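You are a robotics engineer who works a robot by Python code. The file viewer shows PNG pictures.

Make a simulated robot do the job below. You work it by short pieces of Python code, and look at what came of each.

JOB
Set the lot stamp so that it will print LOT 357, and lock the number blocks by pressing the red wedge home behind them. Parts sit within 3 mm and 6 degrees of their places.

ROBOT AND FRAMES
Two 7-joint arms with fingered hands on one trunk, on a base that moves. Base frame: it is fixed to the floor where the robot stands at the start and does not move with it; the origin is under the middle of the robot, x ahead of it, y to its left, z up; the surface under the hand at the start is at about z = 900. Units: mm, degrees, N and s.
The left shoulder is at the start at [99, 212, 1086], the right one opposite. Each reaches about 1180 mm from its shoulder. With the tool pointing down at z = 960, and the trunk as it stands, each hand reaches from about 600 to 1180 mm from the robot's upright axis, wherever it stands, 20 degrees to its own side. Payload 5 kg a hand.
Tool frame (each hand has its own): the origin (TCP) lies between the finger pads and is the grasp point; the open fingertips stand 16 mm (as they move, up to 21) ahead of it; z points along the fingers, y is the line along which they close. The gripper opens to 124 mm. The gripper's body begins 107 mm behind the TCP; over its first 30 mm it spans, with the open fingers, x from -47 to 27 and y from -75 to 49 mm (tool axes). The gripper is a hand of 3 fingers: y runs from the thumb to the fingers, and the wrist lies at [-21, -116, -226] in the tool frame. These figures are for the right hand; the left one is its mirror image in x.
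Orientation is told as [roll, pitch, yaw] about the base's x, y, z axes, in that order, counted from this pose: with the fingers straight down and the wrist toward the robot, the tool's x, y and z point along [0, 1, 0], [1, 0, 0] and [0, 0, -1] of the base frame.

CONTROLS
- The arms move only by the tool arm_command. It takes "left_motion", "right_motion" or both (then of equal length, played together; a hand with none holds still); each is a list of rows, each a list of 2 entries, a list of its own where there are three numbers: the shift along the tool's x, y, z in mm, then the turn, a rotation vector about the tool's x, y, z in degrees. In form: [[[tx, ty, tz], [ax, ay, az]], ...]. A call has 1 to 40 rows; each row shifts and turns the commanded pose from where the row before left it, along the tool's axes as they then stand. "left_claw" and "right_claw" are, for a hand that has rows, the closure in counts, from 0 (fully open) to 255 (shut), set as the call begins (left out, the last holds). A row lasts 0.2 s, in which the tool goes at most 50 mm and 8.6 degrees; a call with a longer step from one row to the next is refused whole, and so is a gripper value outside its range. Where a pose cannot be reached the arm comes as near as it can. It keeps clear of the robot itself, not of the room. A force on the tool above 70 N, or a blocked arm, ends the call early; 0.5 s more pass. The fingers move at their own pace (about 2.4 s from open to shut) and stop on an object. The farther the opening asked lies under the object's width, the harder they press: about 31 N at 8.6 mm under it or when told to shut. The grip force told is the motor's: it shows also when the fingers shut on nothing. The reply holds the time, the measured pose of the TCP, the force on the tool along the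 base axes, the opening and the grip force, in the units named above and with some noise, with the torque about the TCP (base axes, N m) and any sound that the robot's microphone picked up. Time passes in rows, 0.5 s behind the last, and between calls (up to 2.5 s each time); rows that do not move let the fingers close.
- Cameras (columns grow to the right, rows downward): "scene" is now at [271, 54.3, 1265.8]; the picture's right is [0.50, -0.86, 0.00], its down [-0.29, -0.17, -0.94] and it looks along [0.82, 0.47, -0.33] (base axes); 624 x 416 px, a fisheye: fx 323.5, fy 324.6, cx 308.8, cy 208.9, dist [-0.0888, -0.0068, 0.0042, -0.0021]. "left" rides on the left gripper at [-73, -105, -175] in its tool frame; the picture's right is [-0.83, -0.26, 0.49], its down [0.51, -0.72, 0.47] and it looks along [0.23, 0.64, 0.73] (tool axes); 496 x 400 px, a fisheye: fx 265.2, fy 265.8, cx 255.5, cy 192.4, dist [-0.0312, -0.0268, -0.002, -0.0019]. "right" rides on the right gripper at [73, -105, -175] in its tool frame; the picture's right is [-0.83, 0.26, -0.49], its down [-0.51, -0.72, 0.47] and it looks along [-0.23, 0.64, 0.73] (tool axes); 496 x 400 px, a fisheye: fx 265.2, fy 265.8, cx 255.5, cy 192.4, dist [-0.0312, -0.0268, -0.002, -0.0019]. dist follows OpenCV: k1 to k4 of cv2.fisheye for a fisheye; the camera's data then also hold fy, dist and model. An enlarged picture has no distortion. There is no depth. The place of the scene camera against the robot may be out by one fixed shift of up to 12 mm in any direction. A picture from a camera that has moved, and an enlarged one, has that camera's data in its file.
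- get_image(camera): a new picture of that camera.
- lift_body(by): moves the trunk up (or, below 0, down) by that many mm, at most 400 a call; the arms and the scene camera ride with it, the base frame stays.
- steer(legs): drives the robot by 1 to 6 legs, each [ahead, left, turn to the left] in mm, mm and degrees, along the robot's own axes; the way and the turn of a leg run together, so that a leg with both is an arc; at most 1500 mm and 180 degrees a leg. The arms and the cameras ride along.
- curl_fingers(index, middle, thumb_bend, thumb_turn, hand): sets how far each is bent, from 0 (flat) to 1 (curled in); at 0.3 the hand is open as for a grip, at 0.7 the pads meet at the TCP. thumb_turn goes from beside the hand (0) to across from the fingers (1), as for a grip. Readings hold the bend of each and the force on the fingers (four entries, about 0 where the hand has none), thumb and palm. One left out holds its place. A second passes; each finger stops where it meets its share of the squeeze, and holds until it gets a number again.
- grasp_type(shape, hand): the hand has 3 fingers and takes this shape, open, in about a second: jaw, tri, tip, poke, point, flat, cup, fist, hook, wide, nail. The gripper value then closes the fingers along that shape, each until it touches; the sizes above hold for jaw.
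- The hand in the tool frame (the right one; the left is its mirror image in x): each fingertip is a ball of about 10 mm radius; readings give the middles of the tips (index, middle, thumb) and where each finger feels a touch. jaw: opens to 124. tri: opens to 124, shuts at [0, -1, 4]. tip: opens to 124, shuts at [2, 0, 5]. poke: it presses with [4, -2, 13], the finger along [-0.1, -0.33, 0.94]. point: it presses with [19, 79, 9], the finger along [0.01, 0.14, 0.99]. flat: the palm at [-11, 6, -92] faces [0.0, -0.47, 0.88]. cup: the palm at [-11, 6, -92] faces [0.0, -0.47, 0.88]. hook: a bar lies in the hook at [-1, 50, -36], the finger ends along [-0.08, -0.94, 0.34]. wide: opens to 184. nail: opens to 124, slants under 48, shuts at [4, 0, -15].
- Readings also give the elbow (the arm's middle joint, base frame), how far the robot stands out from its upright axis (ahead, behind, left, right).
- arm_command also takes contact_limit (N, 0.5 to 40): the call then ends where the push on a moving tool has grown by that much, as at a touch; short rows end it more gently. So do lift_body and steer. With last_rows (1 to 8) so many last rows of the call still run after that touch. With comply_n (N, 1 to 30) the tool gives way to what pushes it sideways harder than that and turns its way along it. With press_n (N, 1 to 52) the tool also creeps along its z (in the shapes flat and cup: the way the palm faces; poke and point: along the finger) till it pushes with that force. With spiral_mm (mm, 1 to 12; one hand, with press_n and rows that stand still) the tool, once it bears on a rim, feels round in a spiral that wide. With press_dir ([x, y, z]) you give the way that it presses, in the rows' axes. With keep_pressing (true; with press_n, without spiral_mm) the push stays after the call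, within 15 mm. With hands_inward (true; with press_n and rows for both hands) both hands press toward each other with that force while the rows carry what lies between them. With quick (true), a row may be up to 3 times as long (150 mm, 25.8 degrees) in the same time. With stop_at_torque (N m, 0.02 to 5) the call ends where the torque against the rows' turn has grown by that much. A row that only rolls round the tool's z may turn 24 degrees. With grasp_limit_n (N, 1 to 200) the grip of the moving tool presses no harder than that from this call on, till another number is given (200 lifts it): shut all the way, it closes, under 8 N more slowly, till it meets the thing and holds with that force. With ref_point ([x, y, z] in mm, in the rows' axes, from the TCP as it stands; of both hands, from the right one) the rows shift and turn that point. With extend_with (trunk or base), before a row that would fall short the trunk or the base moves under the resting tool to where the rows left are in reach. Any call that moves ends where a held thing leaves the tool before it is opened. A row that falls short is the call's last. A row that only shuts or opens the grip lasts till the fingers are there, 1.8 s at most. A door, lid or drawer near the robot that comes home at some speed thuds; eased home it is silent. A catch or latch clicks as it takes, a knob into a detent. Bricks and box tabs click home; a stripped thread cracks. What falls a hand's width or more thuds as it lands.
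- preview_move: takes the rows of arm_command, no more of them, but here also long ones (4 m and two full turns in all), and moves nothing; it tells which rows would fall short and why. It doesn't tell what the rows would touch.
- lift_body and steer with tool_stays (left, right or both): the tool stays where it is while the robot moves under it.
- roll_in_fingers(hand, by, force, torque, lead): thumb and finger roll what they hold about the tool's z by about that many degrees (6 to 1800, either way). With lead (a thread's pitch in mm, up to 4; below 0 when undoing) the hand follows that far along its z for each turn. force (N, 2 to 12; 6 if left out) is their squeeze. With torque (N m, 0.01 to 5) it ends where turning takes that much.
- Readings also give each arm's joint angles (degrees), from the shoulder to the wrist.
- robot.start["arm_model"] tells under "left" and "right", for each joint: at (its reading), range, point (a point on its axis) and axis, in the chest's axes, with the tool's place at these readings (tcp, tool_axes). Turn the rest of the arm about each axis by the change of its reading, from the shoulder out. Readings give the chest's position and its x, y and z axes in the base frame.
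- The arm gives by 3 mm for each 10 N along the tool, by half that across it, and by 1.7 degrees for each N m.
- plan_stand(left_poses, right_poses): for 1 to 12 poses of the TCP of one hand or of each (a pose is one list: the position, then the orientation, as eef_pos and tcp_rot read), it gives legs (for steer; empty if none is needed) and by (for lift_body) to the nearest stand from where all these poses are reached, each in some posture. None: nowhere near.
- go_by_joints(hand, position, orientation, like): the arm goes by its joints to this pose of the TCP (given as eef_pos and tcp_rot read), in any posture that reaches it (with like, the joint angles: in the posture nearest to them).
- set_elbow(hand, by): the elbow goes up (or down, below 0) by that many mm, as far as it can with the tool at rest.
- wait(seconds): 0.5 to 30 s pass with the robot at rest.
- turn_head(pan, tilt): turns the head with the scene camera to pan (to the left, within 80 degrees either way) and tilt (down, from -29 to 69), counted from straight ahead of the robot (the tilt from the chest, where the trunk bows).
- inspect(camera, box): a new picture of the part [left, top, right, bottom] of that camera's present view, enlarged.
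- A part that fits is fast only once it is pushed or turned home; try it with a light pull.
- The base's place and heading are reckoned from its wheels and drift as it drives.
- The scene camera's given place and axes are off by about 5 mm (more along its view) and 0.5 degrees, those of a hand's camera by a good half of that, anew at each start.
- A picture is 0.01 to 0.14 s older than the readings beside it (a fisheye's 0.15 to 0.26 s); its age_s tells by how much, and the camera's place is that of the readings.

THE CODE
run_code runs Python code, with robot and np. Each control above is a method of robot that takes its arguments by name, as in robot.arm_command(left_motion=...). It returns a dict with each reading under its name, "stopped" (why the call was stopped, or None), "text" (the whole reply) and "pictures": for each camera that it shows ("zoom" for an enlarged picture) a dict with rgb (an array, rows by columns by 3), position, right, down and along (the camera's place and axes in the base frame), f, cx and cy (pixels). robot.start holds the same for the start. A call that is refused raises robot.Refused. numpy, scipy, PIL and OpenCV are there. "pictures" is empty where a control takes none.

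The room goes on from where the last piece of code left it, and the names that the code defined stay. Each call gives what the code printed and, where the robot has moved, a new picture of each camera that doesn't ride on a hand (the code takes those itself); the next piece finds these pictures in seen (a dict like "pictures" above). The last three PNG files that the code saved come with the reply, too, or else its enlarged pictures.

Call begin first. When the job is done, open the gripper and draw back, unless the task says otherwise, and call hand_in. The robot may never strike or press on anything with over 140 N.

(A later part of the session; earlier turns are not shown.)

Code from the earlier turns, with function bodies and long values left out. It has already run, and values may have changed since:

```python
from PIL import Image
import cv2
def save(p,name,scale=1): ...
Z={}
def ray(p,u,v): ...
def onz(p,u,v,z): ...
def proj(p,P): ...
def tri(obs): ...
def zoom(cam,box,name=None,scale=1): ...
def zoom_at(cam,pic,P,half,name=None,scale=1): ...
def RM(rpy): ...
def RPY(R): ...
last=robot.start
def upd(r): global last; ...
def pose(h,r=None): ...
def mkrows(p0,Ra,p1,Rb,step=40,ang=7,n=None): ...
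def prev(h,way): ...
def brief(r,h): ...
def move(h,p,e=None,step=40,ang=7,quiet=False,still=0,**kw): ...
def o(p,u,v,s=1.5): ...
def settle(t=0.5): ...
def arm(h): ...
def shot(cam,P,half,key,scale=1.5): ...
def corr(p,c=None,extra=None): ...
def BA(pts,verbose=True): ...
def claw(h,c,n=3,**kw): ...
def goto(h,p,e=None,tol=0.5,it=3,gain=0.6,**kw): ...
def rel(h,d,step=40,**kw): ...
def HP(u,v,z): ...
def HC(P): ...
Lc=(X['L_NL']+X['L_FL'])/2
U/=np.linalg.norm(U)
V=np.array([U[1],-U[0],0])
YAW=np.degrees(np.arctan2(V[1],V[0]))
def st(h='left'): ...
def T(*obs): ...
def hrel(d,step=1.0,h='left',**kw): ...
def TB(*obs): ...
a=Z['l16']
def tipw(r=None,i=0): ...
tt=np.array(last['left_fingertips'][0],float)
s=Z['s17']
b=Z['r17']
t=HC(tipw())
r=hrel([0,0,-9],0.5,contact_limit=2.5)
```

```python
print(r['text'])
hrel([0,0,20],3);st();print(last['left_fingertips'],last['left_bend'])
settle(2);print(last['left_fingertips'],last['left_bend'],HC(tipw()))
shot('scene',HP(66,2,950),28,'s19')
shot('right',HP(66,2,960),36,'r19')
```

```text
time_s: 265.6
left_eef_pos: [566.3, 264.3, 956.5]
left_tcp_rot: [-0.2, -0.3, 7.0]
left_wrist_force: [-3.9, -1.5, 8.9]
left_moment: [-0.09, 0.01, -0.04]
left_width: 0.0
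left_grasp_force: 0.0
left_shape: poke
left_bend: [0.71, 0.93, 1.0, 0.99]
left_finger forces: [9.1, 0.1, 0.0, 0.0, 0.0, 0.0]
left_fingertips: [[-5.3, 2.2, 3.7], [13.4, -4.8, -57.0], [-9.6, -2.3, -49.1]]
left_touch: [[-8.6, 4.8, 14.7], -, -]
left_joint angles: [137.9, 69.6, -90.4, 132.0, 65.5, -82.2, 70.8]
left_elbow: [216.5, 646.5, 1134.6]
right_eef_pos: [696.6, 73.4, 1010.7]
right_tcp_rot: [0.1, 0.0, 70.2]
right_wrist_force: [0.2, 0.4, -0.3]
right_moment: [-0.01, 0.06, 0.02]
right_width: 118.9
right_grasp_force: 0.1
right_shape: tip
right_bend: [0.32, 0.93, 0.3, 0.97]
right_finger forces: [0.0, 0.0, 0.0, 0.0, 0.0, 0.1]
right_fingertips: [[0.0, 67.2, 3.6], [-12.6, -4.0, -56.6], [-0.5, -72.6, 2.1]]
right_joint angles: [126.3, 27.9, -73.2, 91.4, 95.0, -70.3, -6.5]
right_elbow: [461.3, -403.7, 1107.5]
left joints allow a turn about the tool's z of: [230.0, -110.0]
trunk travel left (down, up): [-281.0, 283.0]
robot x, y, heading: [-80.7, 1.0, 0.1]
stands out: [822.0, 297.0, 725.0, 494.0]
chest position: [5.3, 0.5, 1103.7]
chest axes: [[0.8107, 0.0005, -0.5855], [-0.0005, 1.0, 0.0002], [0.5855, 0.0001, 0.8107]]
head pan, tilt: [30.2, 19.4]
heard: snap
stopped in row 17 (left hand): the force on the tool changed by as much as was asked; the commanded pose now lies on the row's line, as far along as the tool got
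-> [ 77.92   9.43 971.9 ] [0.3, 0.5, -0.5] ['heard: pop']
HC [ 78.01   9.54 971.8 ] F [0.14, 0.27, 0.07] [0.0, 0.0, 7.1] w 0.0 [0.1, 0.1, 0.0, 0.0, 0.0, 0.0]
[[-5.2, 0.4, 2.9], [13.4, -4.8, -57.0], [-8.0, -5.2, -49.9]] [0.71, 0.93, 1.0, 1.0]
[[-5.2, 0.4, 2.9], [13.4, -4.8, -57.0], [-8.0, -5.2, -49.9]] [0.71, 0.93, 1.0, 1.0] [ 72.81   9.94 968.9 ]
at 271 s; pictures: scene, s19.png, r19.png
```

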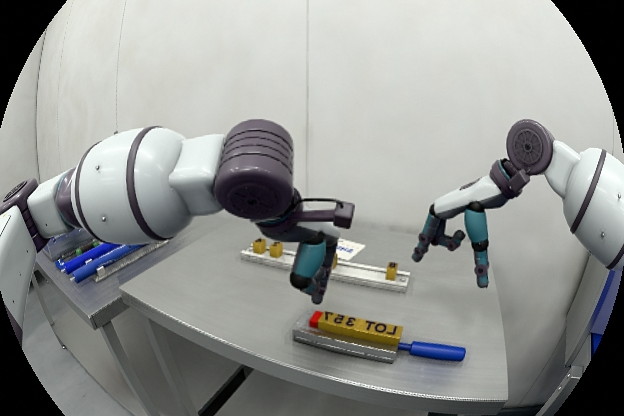

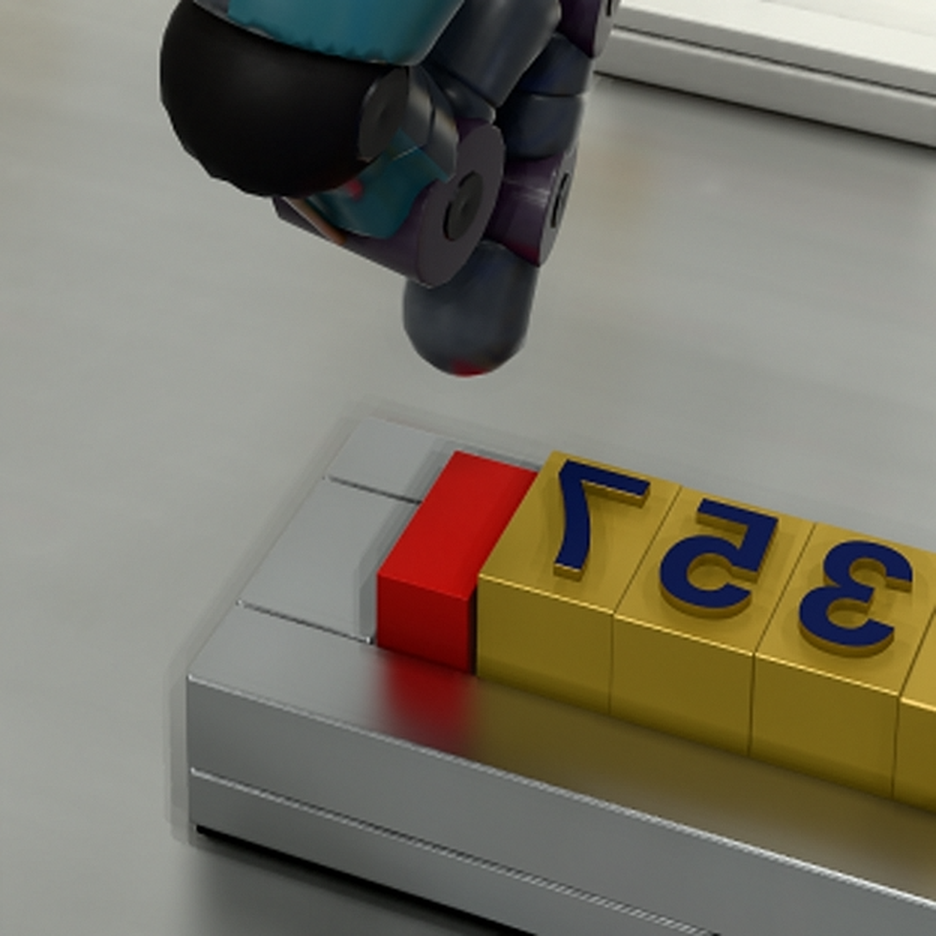

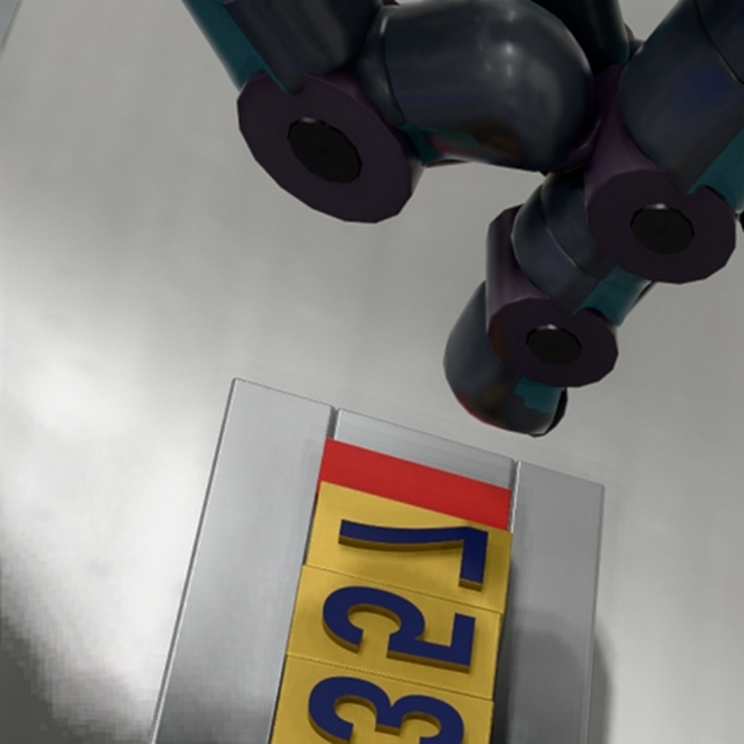

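```python
t=HC(tipw())
hrel([70.5-t[0],0.5-t[1],-9],1.5,still=1);st();t=HC(tipw());print(t)
hrel([0.7*(70.5-t[0]),0.7*(0.5-t[1]),-4],1,still=1);st();t=HC(tipw());print(t)
r=hrel([0,0,-7],0.4,contact_limit=2);st();print(HC(tipw()),last.get('left_touch'),last['left_fingertips'])
shot('scene',HP(66,2,945),25,'s20')
shot('right',HP(66,2,950),32,'r20')
```

```text
-> [ 73.51   0.41 962.3 ] [0.1, 0.2, 0.2] []
HC [ 73.59   0.52 962.3 ] F [-0.11, -0.51, 0.58] [0.0, 0.0, 7.1] w 0.0 [0.1, 0.0, 0.0, 0.0, 0.0, 0.0]
[ 68.39   0.92 959.4 ]
-> [ 76.06   0.12 958.7 ] [0.3, 0.5, 0.0] []
HC [ 76.15   0.24 958.7 ] F [0.21, -0.14, 0.38] [0.0, 0.0, 7.1] w 0.0 [0.1, 0.0, 0.0, 0.0, 0.0, 0.0]
[ 70.95   0.64 955.8 ]
-> [ 75.34   0.24 955.  ] [-0.6, -0.8, 2.2] ["stopped in row 15 (left hand): the force on the tool changed by as much as was asked; the commanded pose now lies on the row's line, as far along as the tool got"]
HC [ 75.42   0.45 955.1 ] F [0.1, -0.38, 1.4] [-0.1, -0.1, 7.1] w 0.0 [2.5, 0.0, 0.0, 0.1, 0.0, 0.1]
[ 71.31   1.45 951.61] [[-8.3, 5.6, 14.4], None, None] [[-4.1, 1.0, 3.5], [13.4, -4.8, -57.0], [-8.0, -5.2, -49.9]]
at 279 s; pictures: scene, s20.png, r20.png
```

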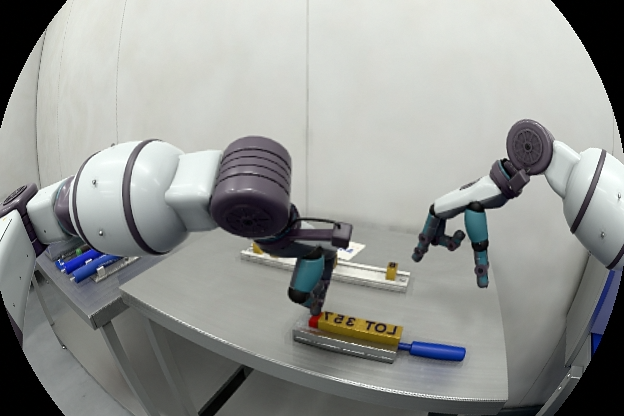

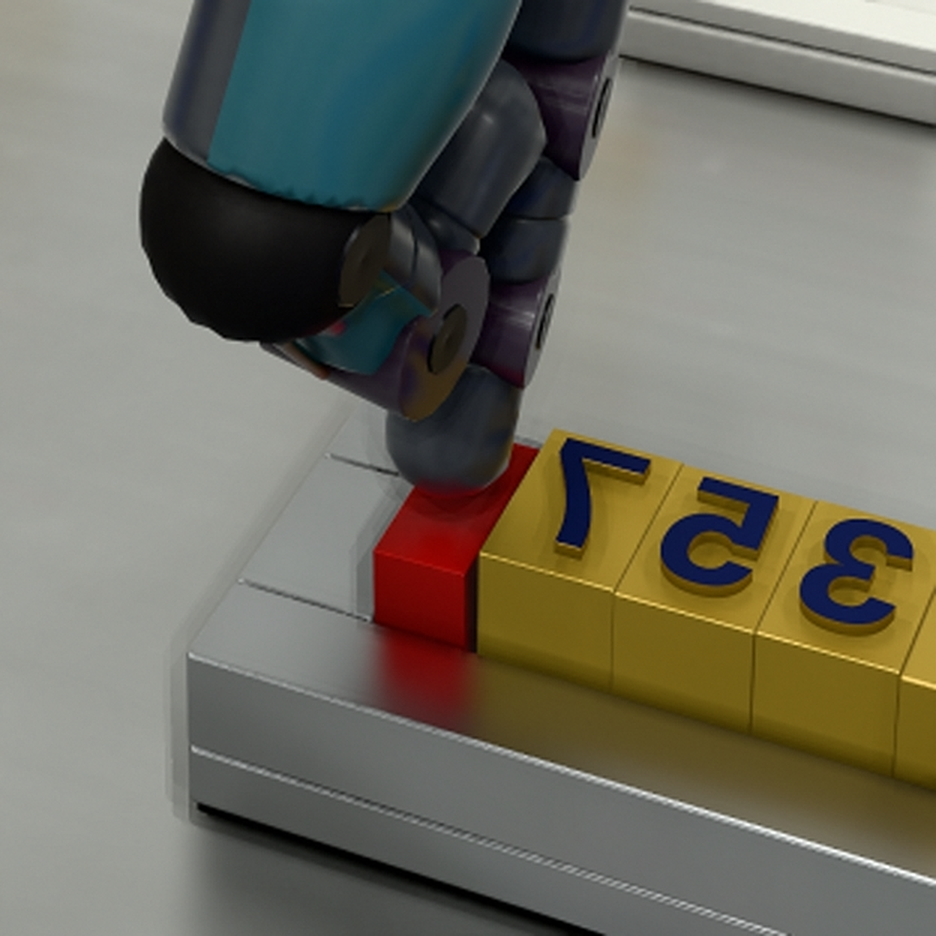

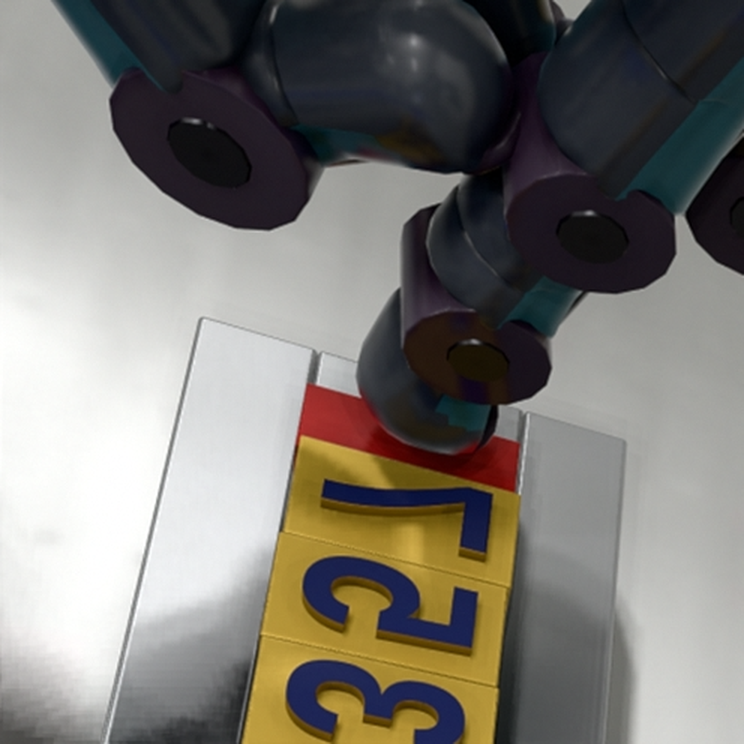

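```python
for i in range(6):
    r=hrel([0,0,-1.2],0.3,contact_limit=6,still=1)
    r2=settle();print('   F',r2['left_mean force'],'tip',HC(tipw()),r2.get('left_touch'),[l for l in r2['text'].split('\n') if 'heard' in l])
    t=HC(tipw())
    if r2['left_mean force'][2]>15 or abs(t[1]-1)>7 or abs(t[0]-70)>4: break
shot('scene',HP(66,2,945),25,'s21')
shot('right',HP(66,2,950),32,'r21')
```

```text
-> [ 75.18  -0.09 955.1 ] [2.1, -1.0, 5.7] ['heard: snap']
   F [1.72, 0.47, 4.98] tip [ 71.08   0.89 951.59] [[-8.1, 5.8, 15.5], None, None] []
-> [ 75.4    0.55 954.8 ] [1.2, -1.2, 7.8] []
   F [0.48, -0.75, 6.84] tip [ 70.72   1.91 950.1 ] [[-7.9, 6.1, 14.2], None, None] []
-> [ 74.84  -1.44 954.  ] [-0.3, 0.8, 8.5] []
   F [-1.3, -0.3, 9.2] tip [ 71.37   0.13 950.4 ] [[-8.5, 6.9, 14.9], None, None] []
-> [ 74.87  -0.83 954.  ] [-3.4, 0.6, 10.6] []
   F [-3.47, 0.1, 10.98] tip [ 71.39   0.84 950.1 ] [[-7.4, 8.1, 14.9], None, None] []
-> [ 74.81  -1.14 954.1 ] [-3.6, -0.6, 11.8] []
   F [-4.34, -0.92, 12.73] tip [ 70.42   1.36 949.9 ] [[-7.6, 8.2, 15.0], None, None] []
-> [ 74.88  -0.93 954.1 ] [-3.8, -1.8, 14.1] []
   F [-5.02, -1.35, 14.57] tip [ 71.29   2.04 949.3 ] [[-7.7, 8.3, 15.6], None, None] []
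at 291 s; pictures: scene, s21.png, r21.png
```

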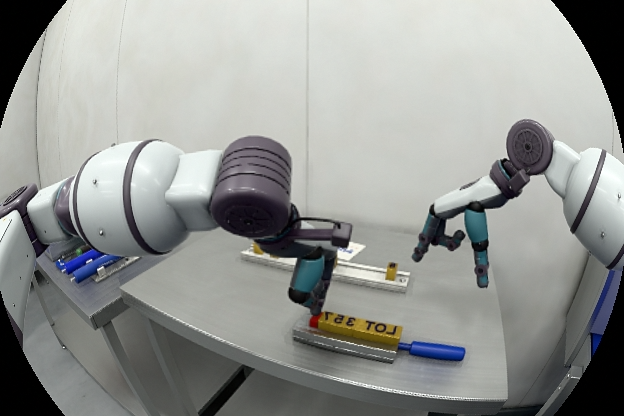

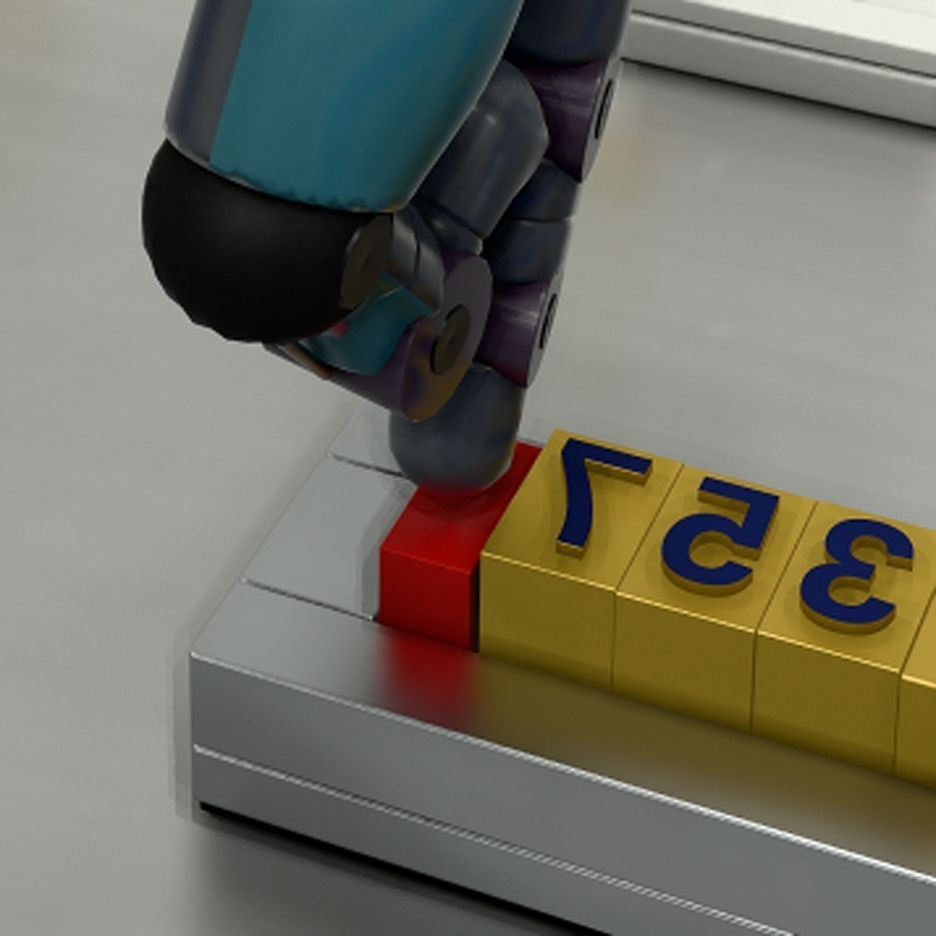

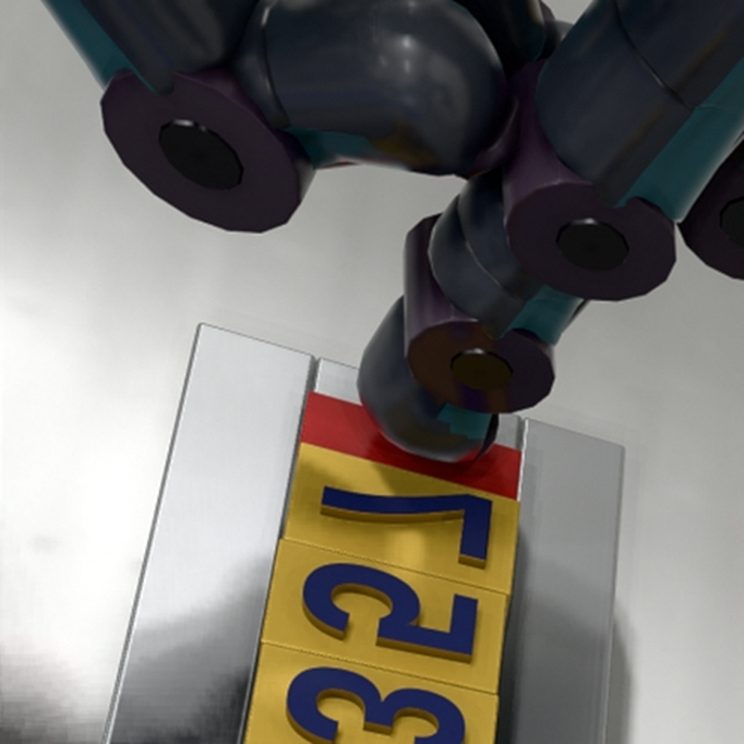

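```python
def heard(r): return [l for l in r['text'].split('\n') if 'heard' in l]
for i in range(3):
    r=hrel([0,0,2.0],0.5,still=1);r2=settle();print('   F',r2['left_mean force'],'tip',HC(tipw()),heard(r2))
r=hrel([0,0,12],1.5,still=1);r2=settle(1);print(heard(r2))
r=hrel([0,0,30],8,still=1);r2=settle(1);print(heard(r2))
r=hrel([40,0,0],15,still=1);r2=settle(1);print(heard(r2))
shot('left',HP(60,2,940),40,'l22')
shot('scene',HP(60,2,940),25,'s22')
shot('right',HP(60,2,945),32,'r22')
```

```text
-> [ 74.8   -1.85 954.8 ] [-4.6, -1.1, 10.6] []
   F [-4.79, -1.07, 10.65] tip [ 70.39   1.73 949.59] []
-> [ 75.03  -1.31 954.7 ] [-3.3, -1.0, 9.0] []
   F [-3.75, -1.42, 8.71] tip [ 70.6    2.26 949.51] []
-> [ 75.8   -1.82 955.3 ] [-1.1, -0.2, 4.6] []
   F [-0.92, -0.04, 4.39] tip [ 72.12   2.27 949.21] []
-> [ 76.25  -1.36 965.8 ] [-0.4, 0.1, 0.7] []
[]
-> [ 77.67   0.93 996.6 ] [0.8, 0.4, 1.1] []
[]
-> [116.61  -0.97 996.  ] [0.0, -0.2, 0.3] []
[]
at 303 s; pictures: scene, l22.png, s22.png, r22.png
```

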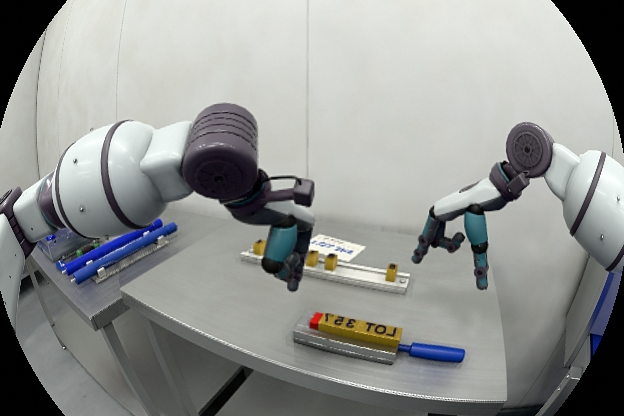

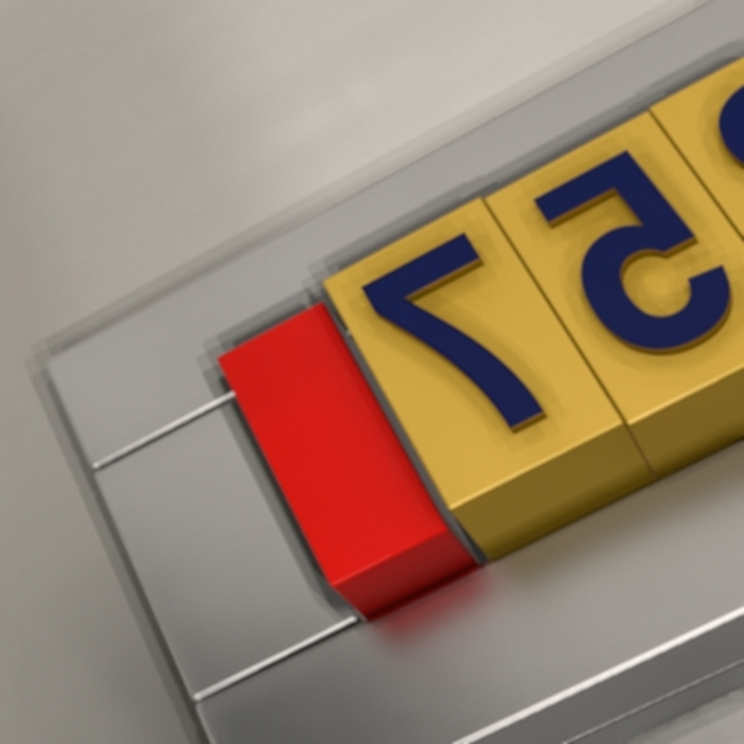

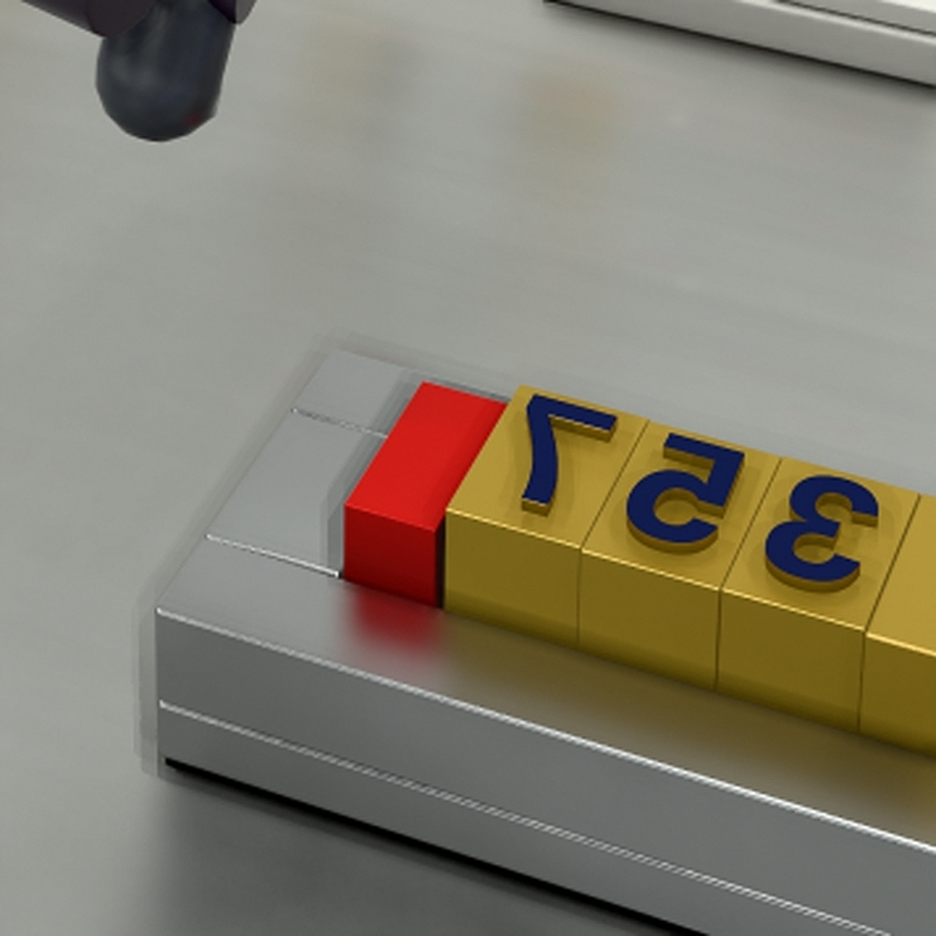

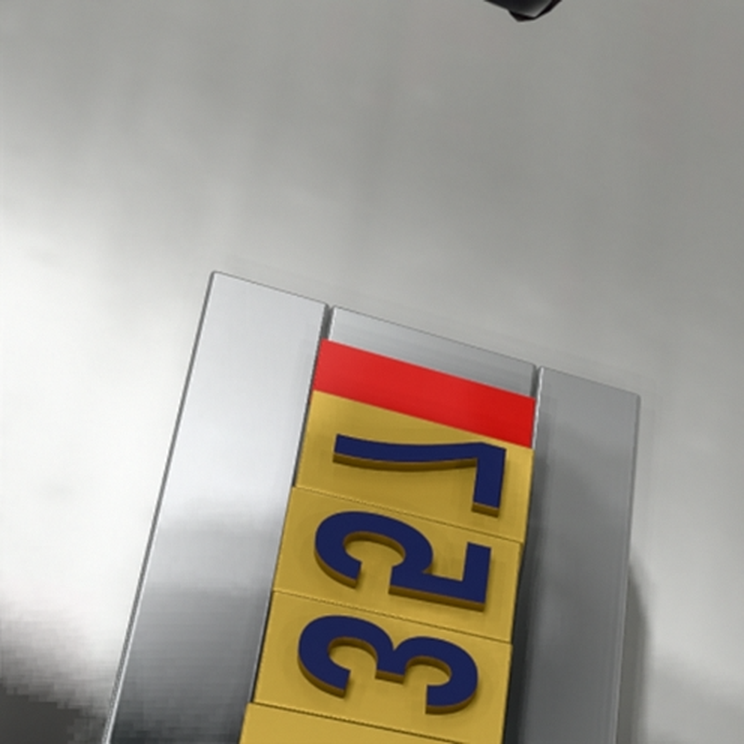

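```python
hs=[]
r=move('left',[600,330,1100],[0,0,YAW],step=25);hs+=heard(r)
r=upd(robot.grasp_type(shape='jaw',hand='left'));hs+=heard(r)
r=claw('left',0,6,grasp_limit_n=200);hs+=heard(r)
r=move('left',[660,480,1170],[0,0,0],step=30);hs+=heard(r)
r=settle();hs+=heard(r)
z=shot('right',HP(0,2,940),62,'r23')
# rectified, mirrored top view = what it prints
zc=corr(z);us=np.arange(-90,110,0.2);vs=np.arange(45,-45,-0.2)
G=np.array([Lc[0],Lc[1],945.5])+us[None,:,None]*U+vs[:,None,None]*V
uv=proj(zc,G.reshape(-1,3)).reshape(len(vs),len(us),2).astype(np.float32)
r=move('right',[720,-100,1150],[0,0,20],step=30);hs+=heard(r)
r=upd(robot.grasp_type(shape='jaw',hand='right'));hs+=heard(r)
r=settle(2);hs+=heard(r);print(hs,r['left_width'],r['right_width'],r['left_eef_pos'],r['right_eef_pos'])
Image.fromarray(cv2.remap(z['rgb'],uv[...,0],uv[...,1],cv2.INTER_CUBIC)).save('print.png')
zoom('scene',[280,285,480,385],'fin1.png',1.5)
zoom('scene',[230,210,420,305],'fin2.png',1.5)
```

```text
left pos [600.4, 329.2, 1100.0] rot [-0.1, 0.3, 7.0] F [0.4, 1.1, 0.1] M [0.0, -0.03, 0.01] w 0.0 g 0.1 stopped: None
    ["left joints allow a turn about the tool's z of: [170.0, -70.0]"]
0 123.0 0.1 [[-7.8, 66.2, 4.9], [15.8, 71.7, 5.2], [0.0, -72.7, 1.8]] [0.1, 0.0, 0.1, 0.1, 0.0, 0.0] None
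left pos [657.8, 481.2, 1171.8] rot [-0.1, -0.1, 0.0] F [0.1, -0.1, -0.7] M [0.02, 0.0, -0.02] w 123.0 g 0.1 stopped: None
    ["left joints allow a turn about the tool's z of: [100.0, -80.0]"]
right pos [722.2, -98.5, 1148.5] rot [0.1, -0.1, 19.8] F [-0.4, 0.2, 0.0] M [0.03, -0.01, 0.0] w 118.9 g 0.1 stopped: None
    ["right joints allow a turn about the tool's z of: [130.0, -120.0]"]
[] 123.0 122.8 [657.9, 481.1, 1172.0] [720.7, -99.7, 1150.1]
at 314 s; pictures: scene, print.png, fin1.png, fin2.png
```

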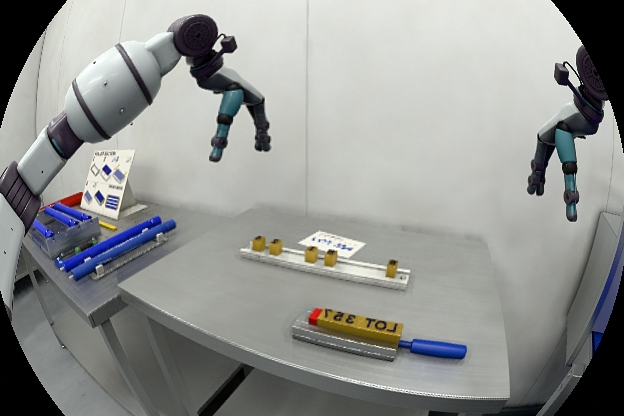

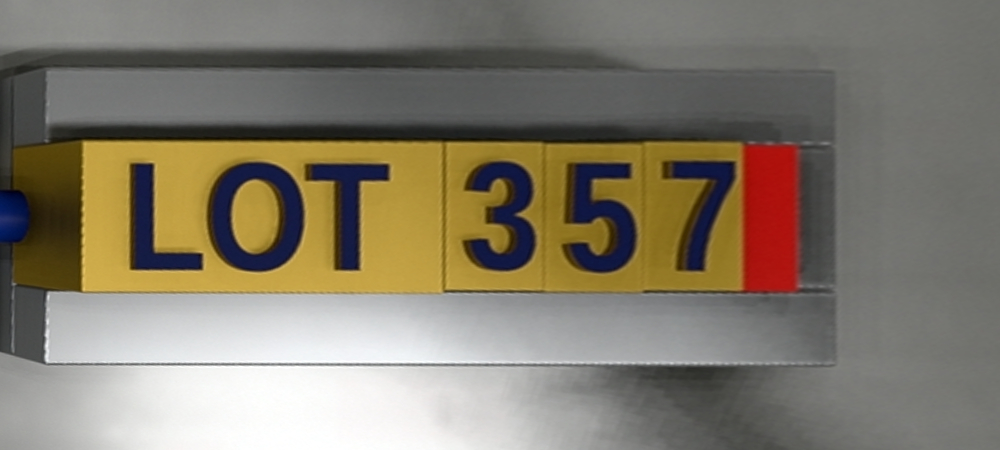

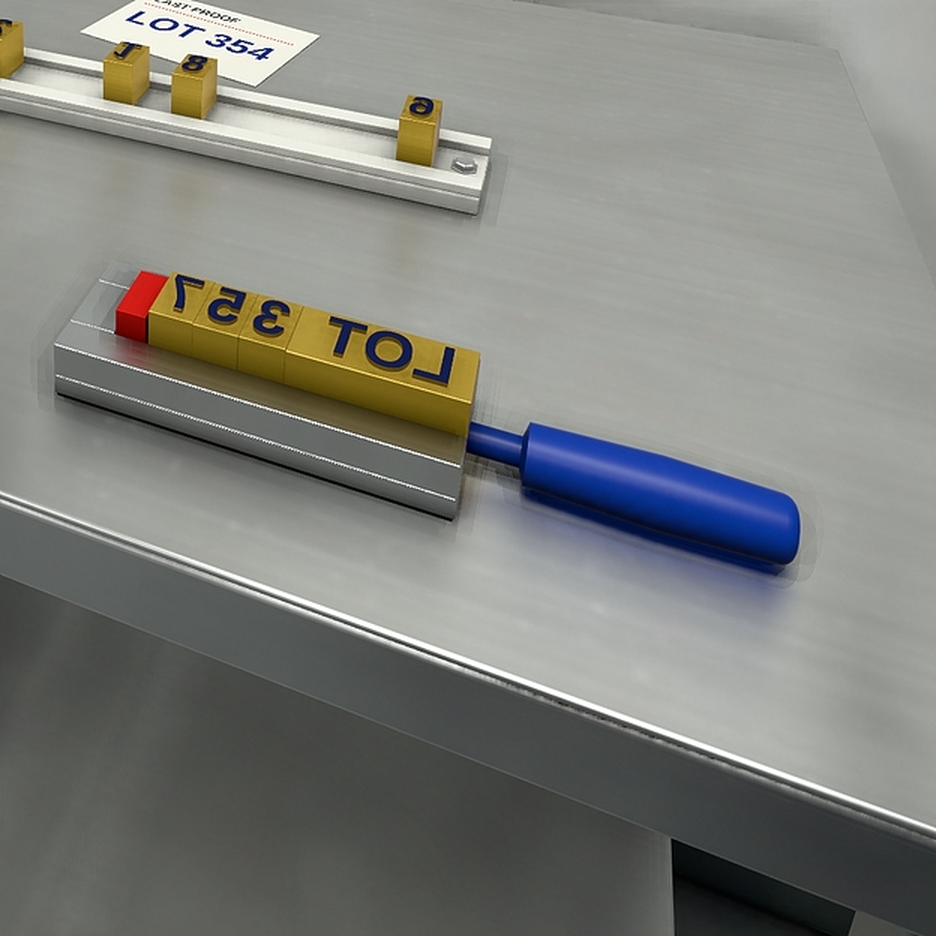

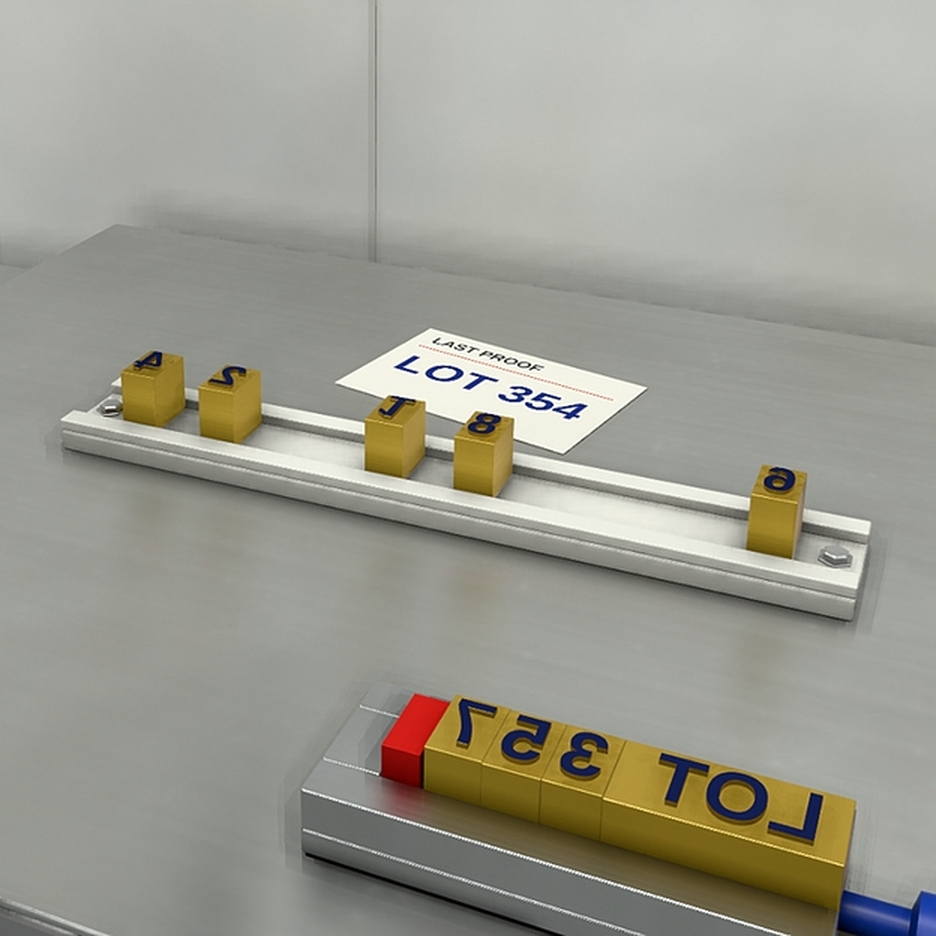

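Request:
hand_in()

```text
Handed in.
```

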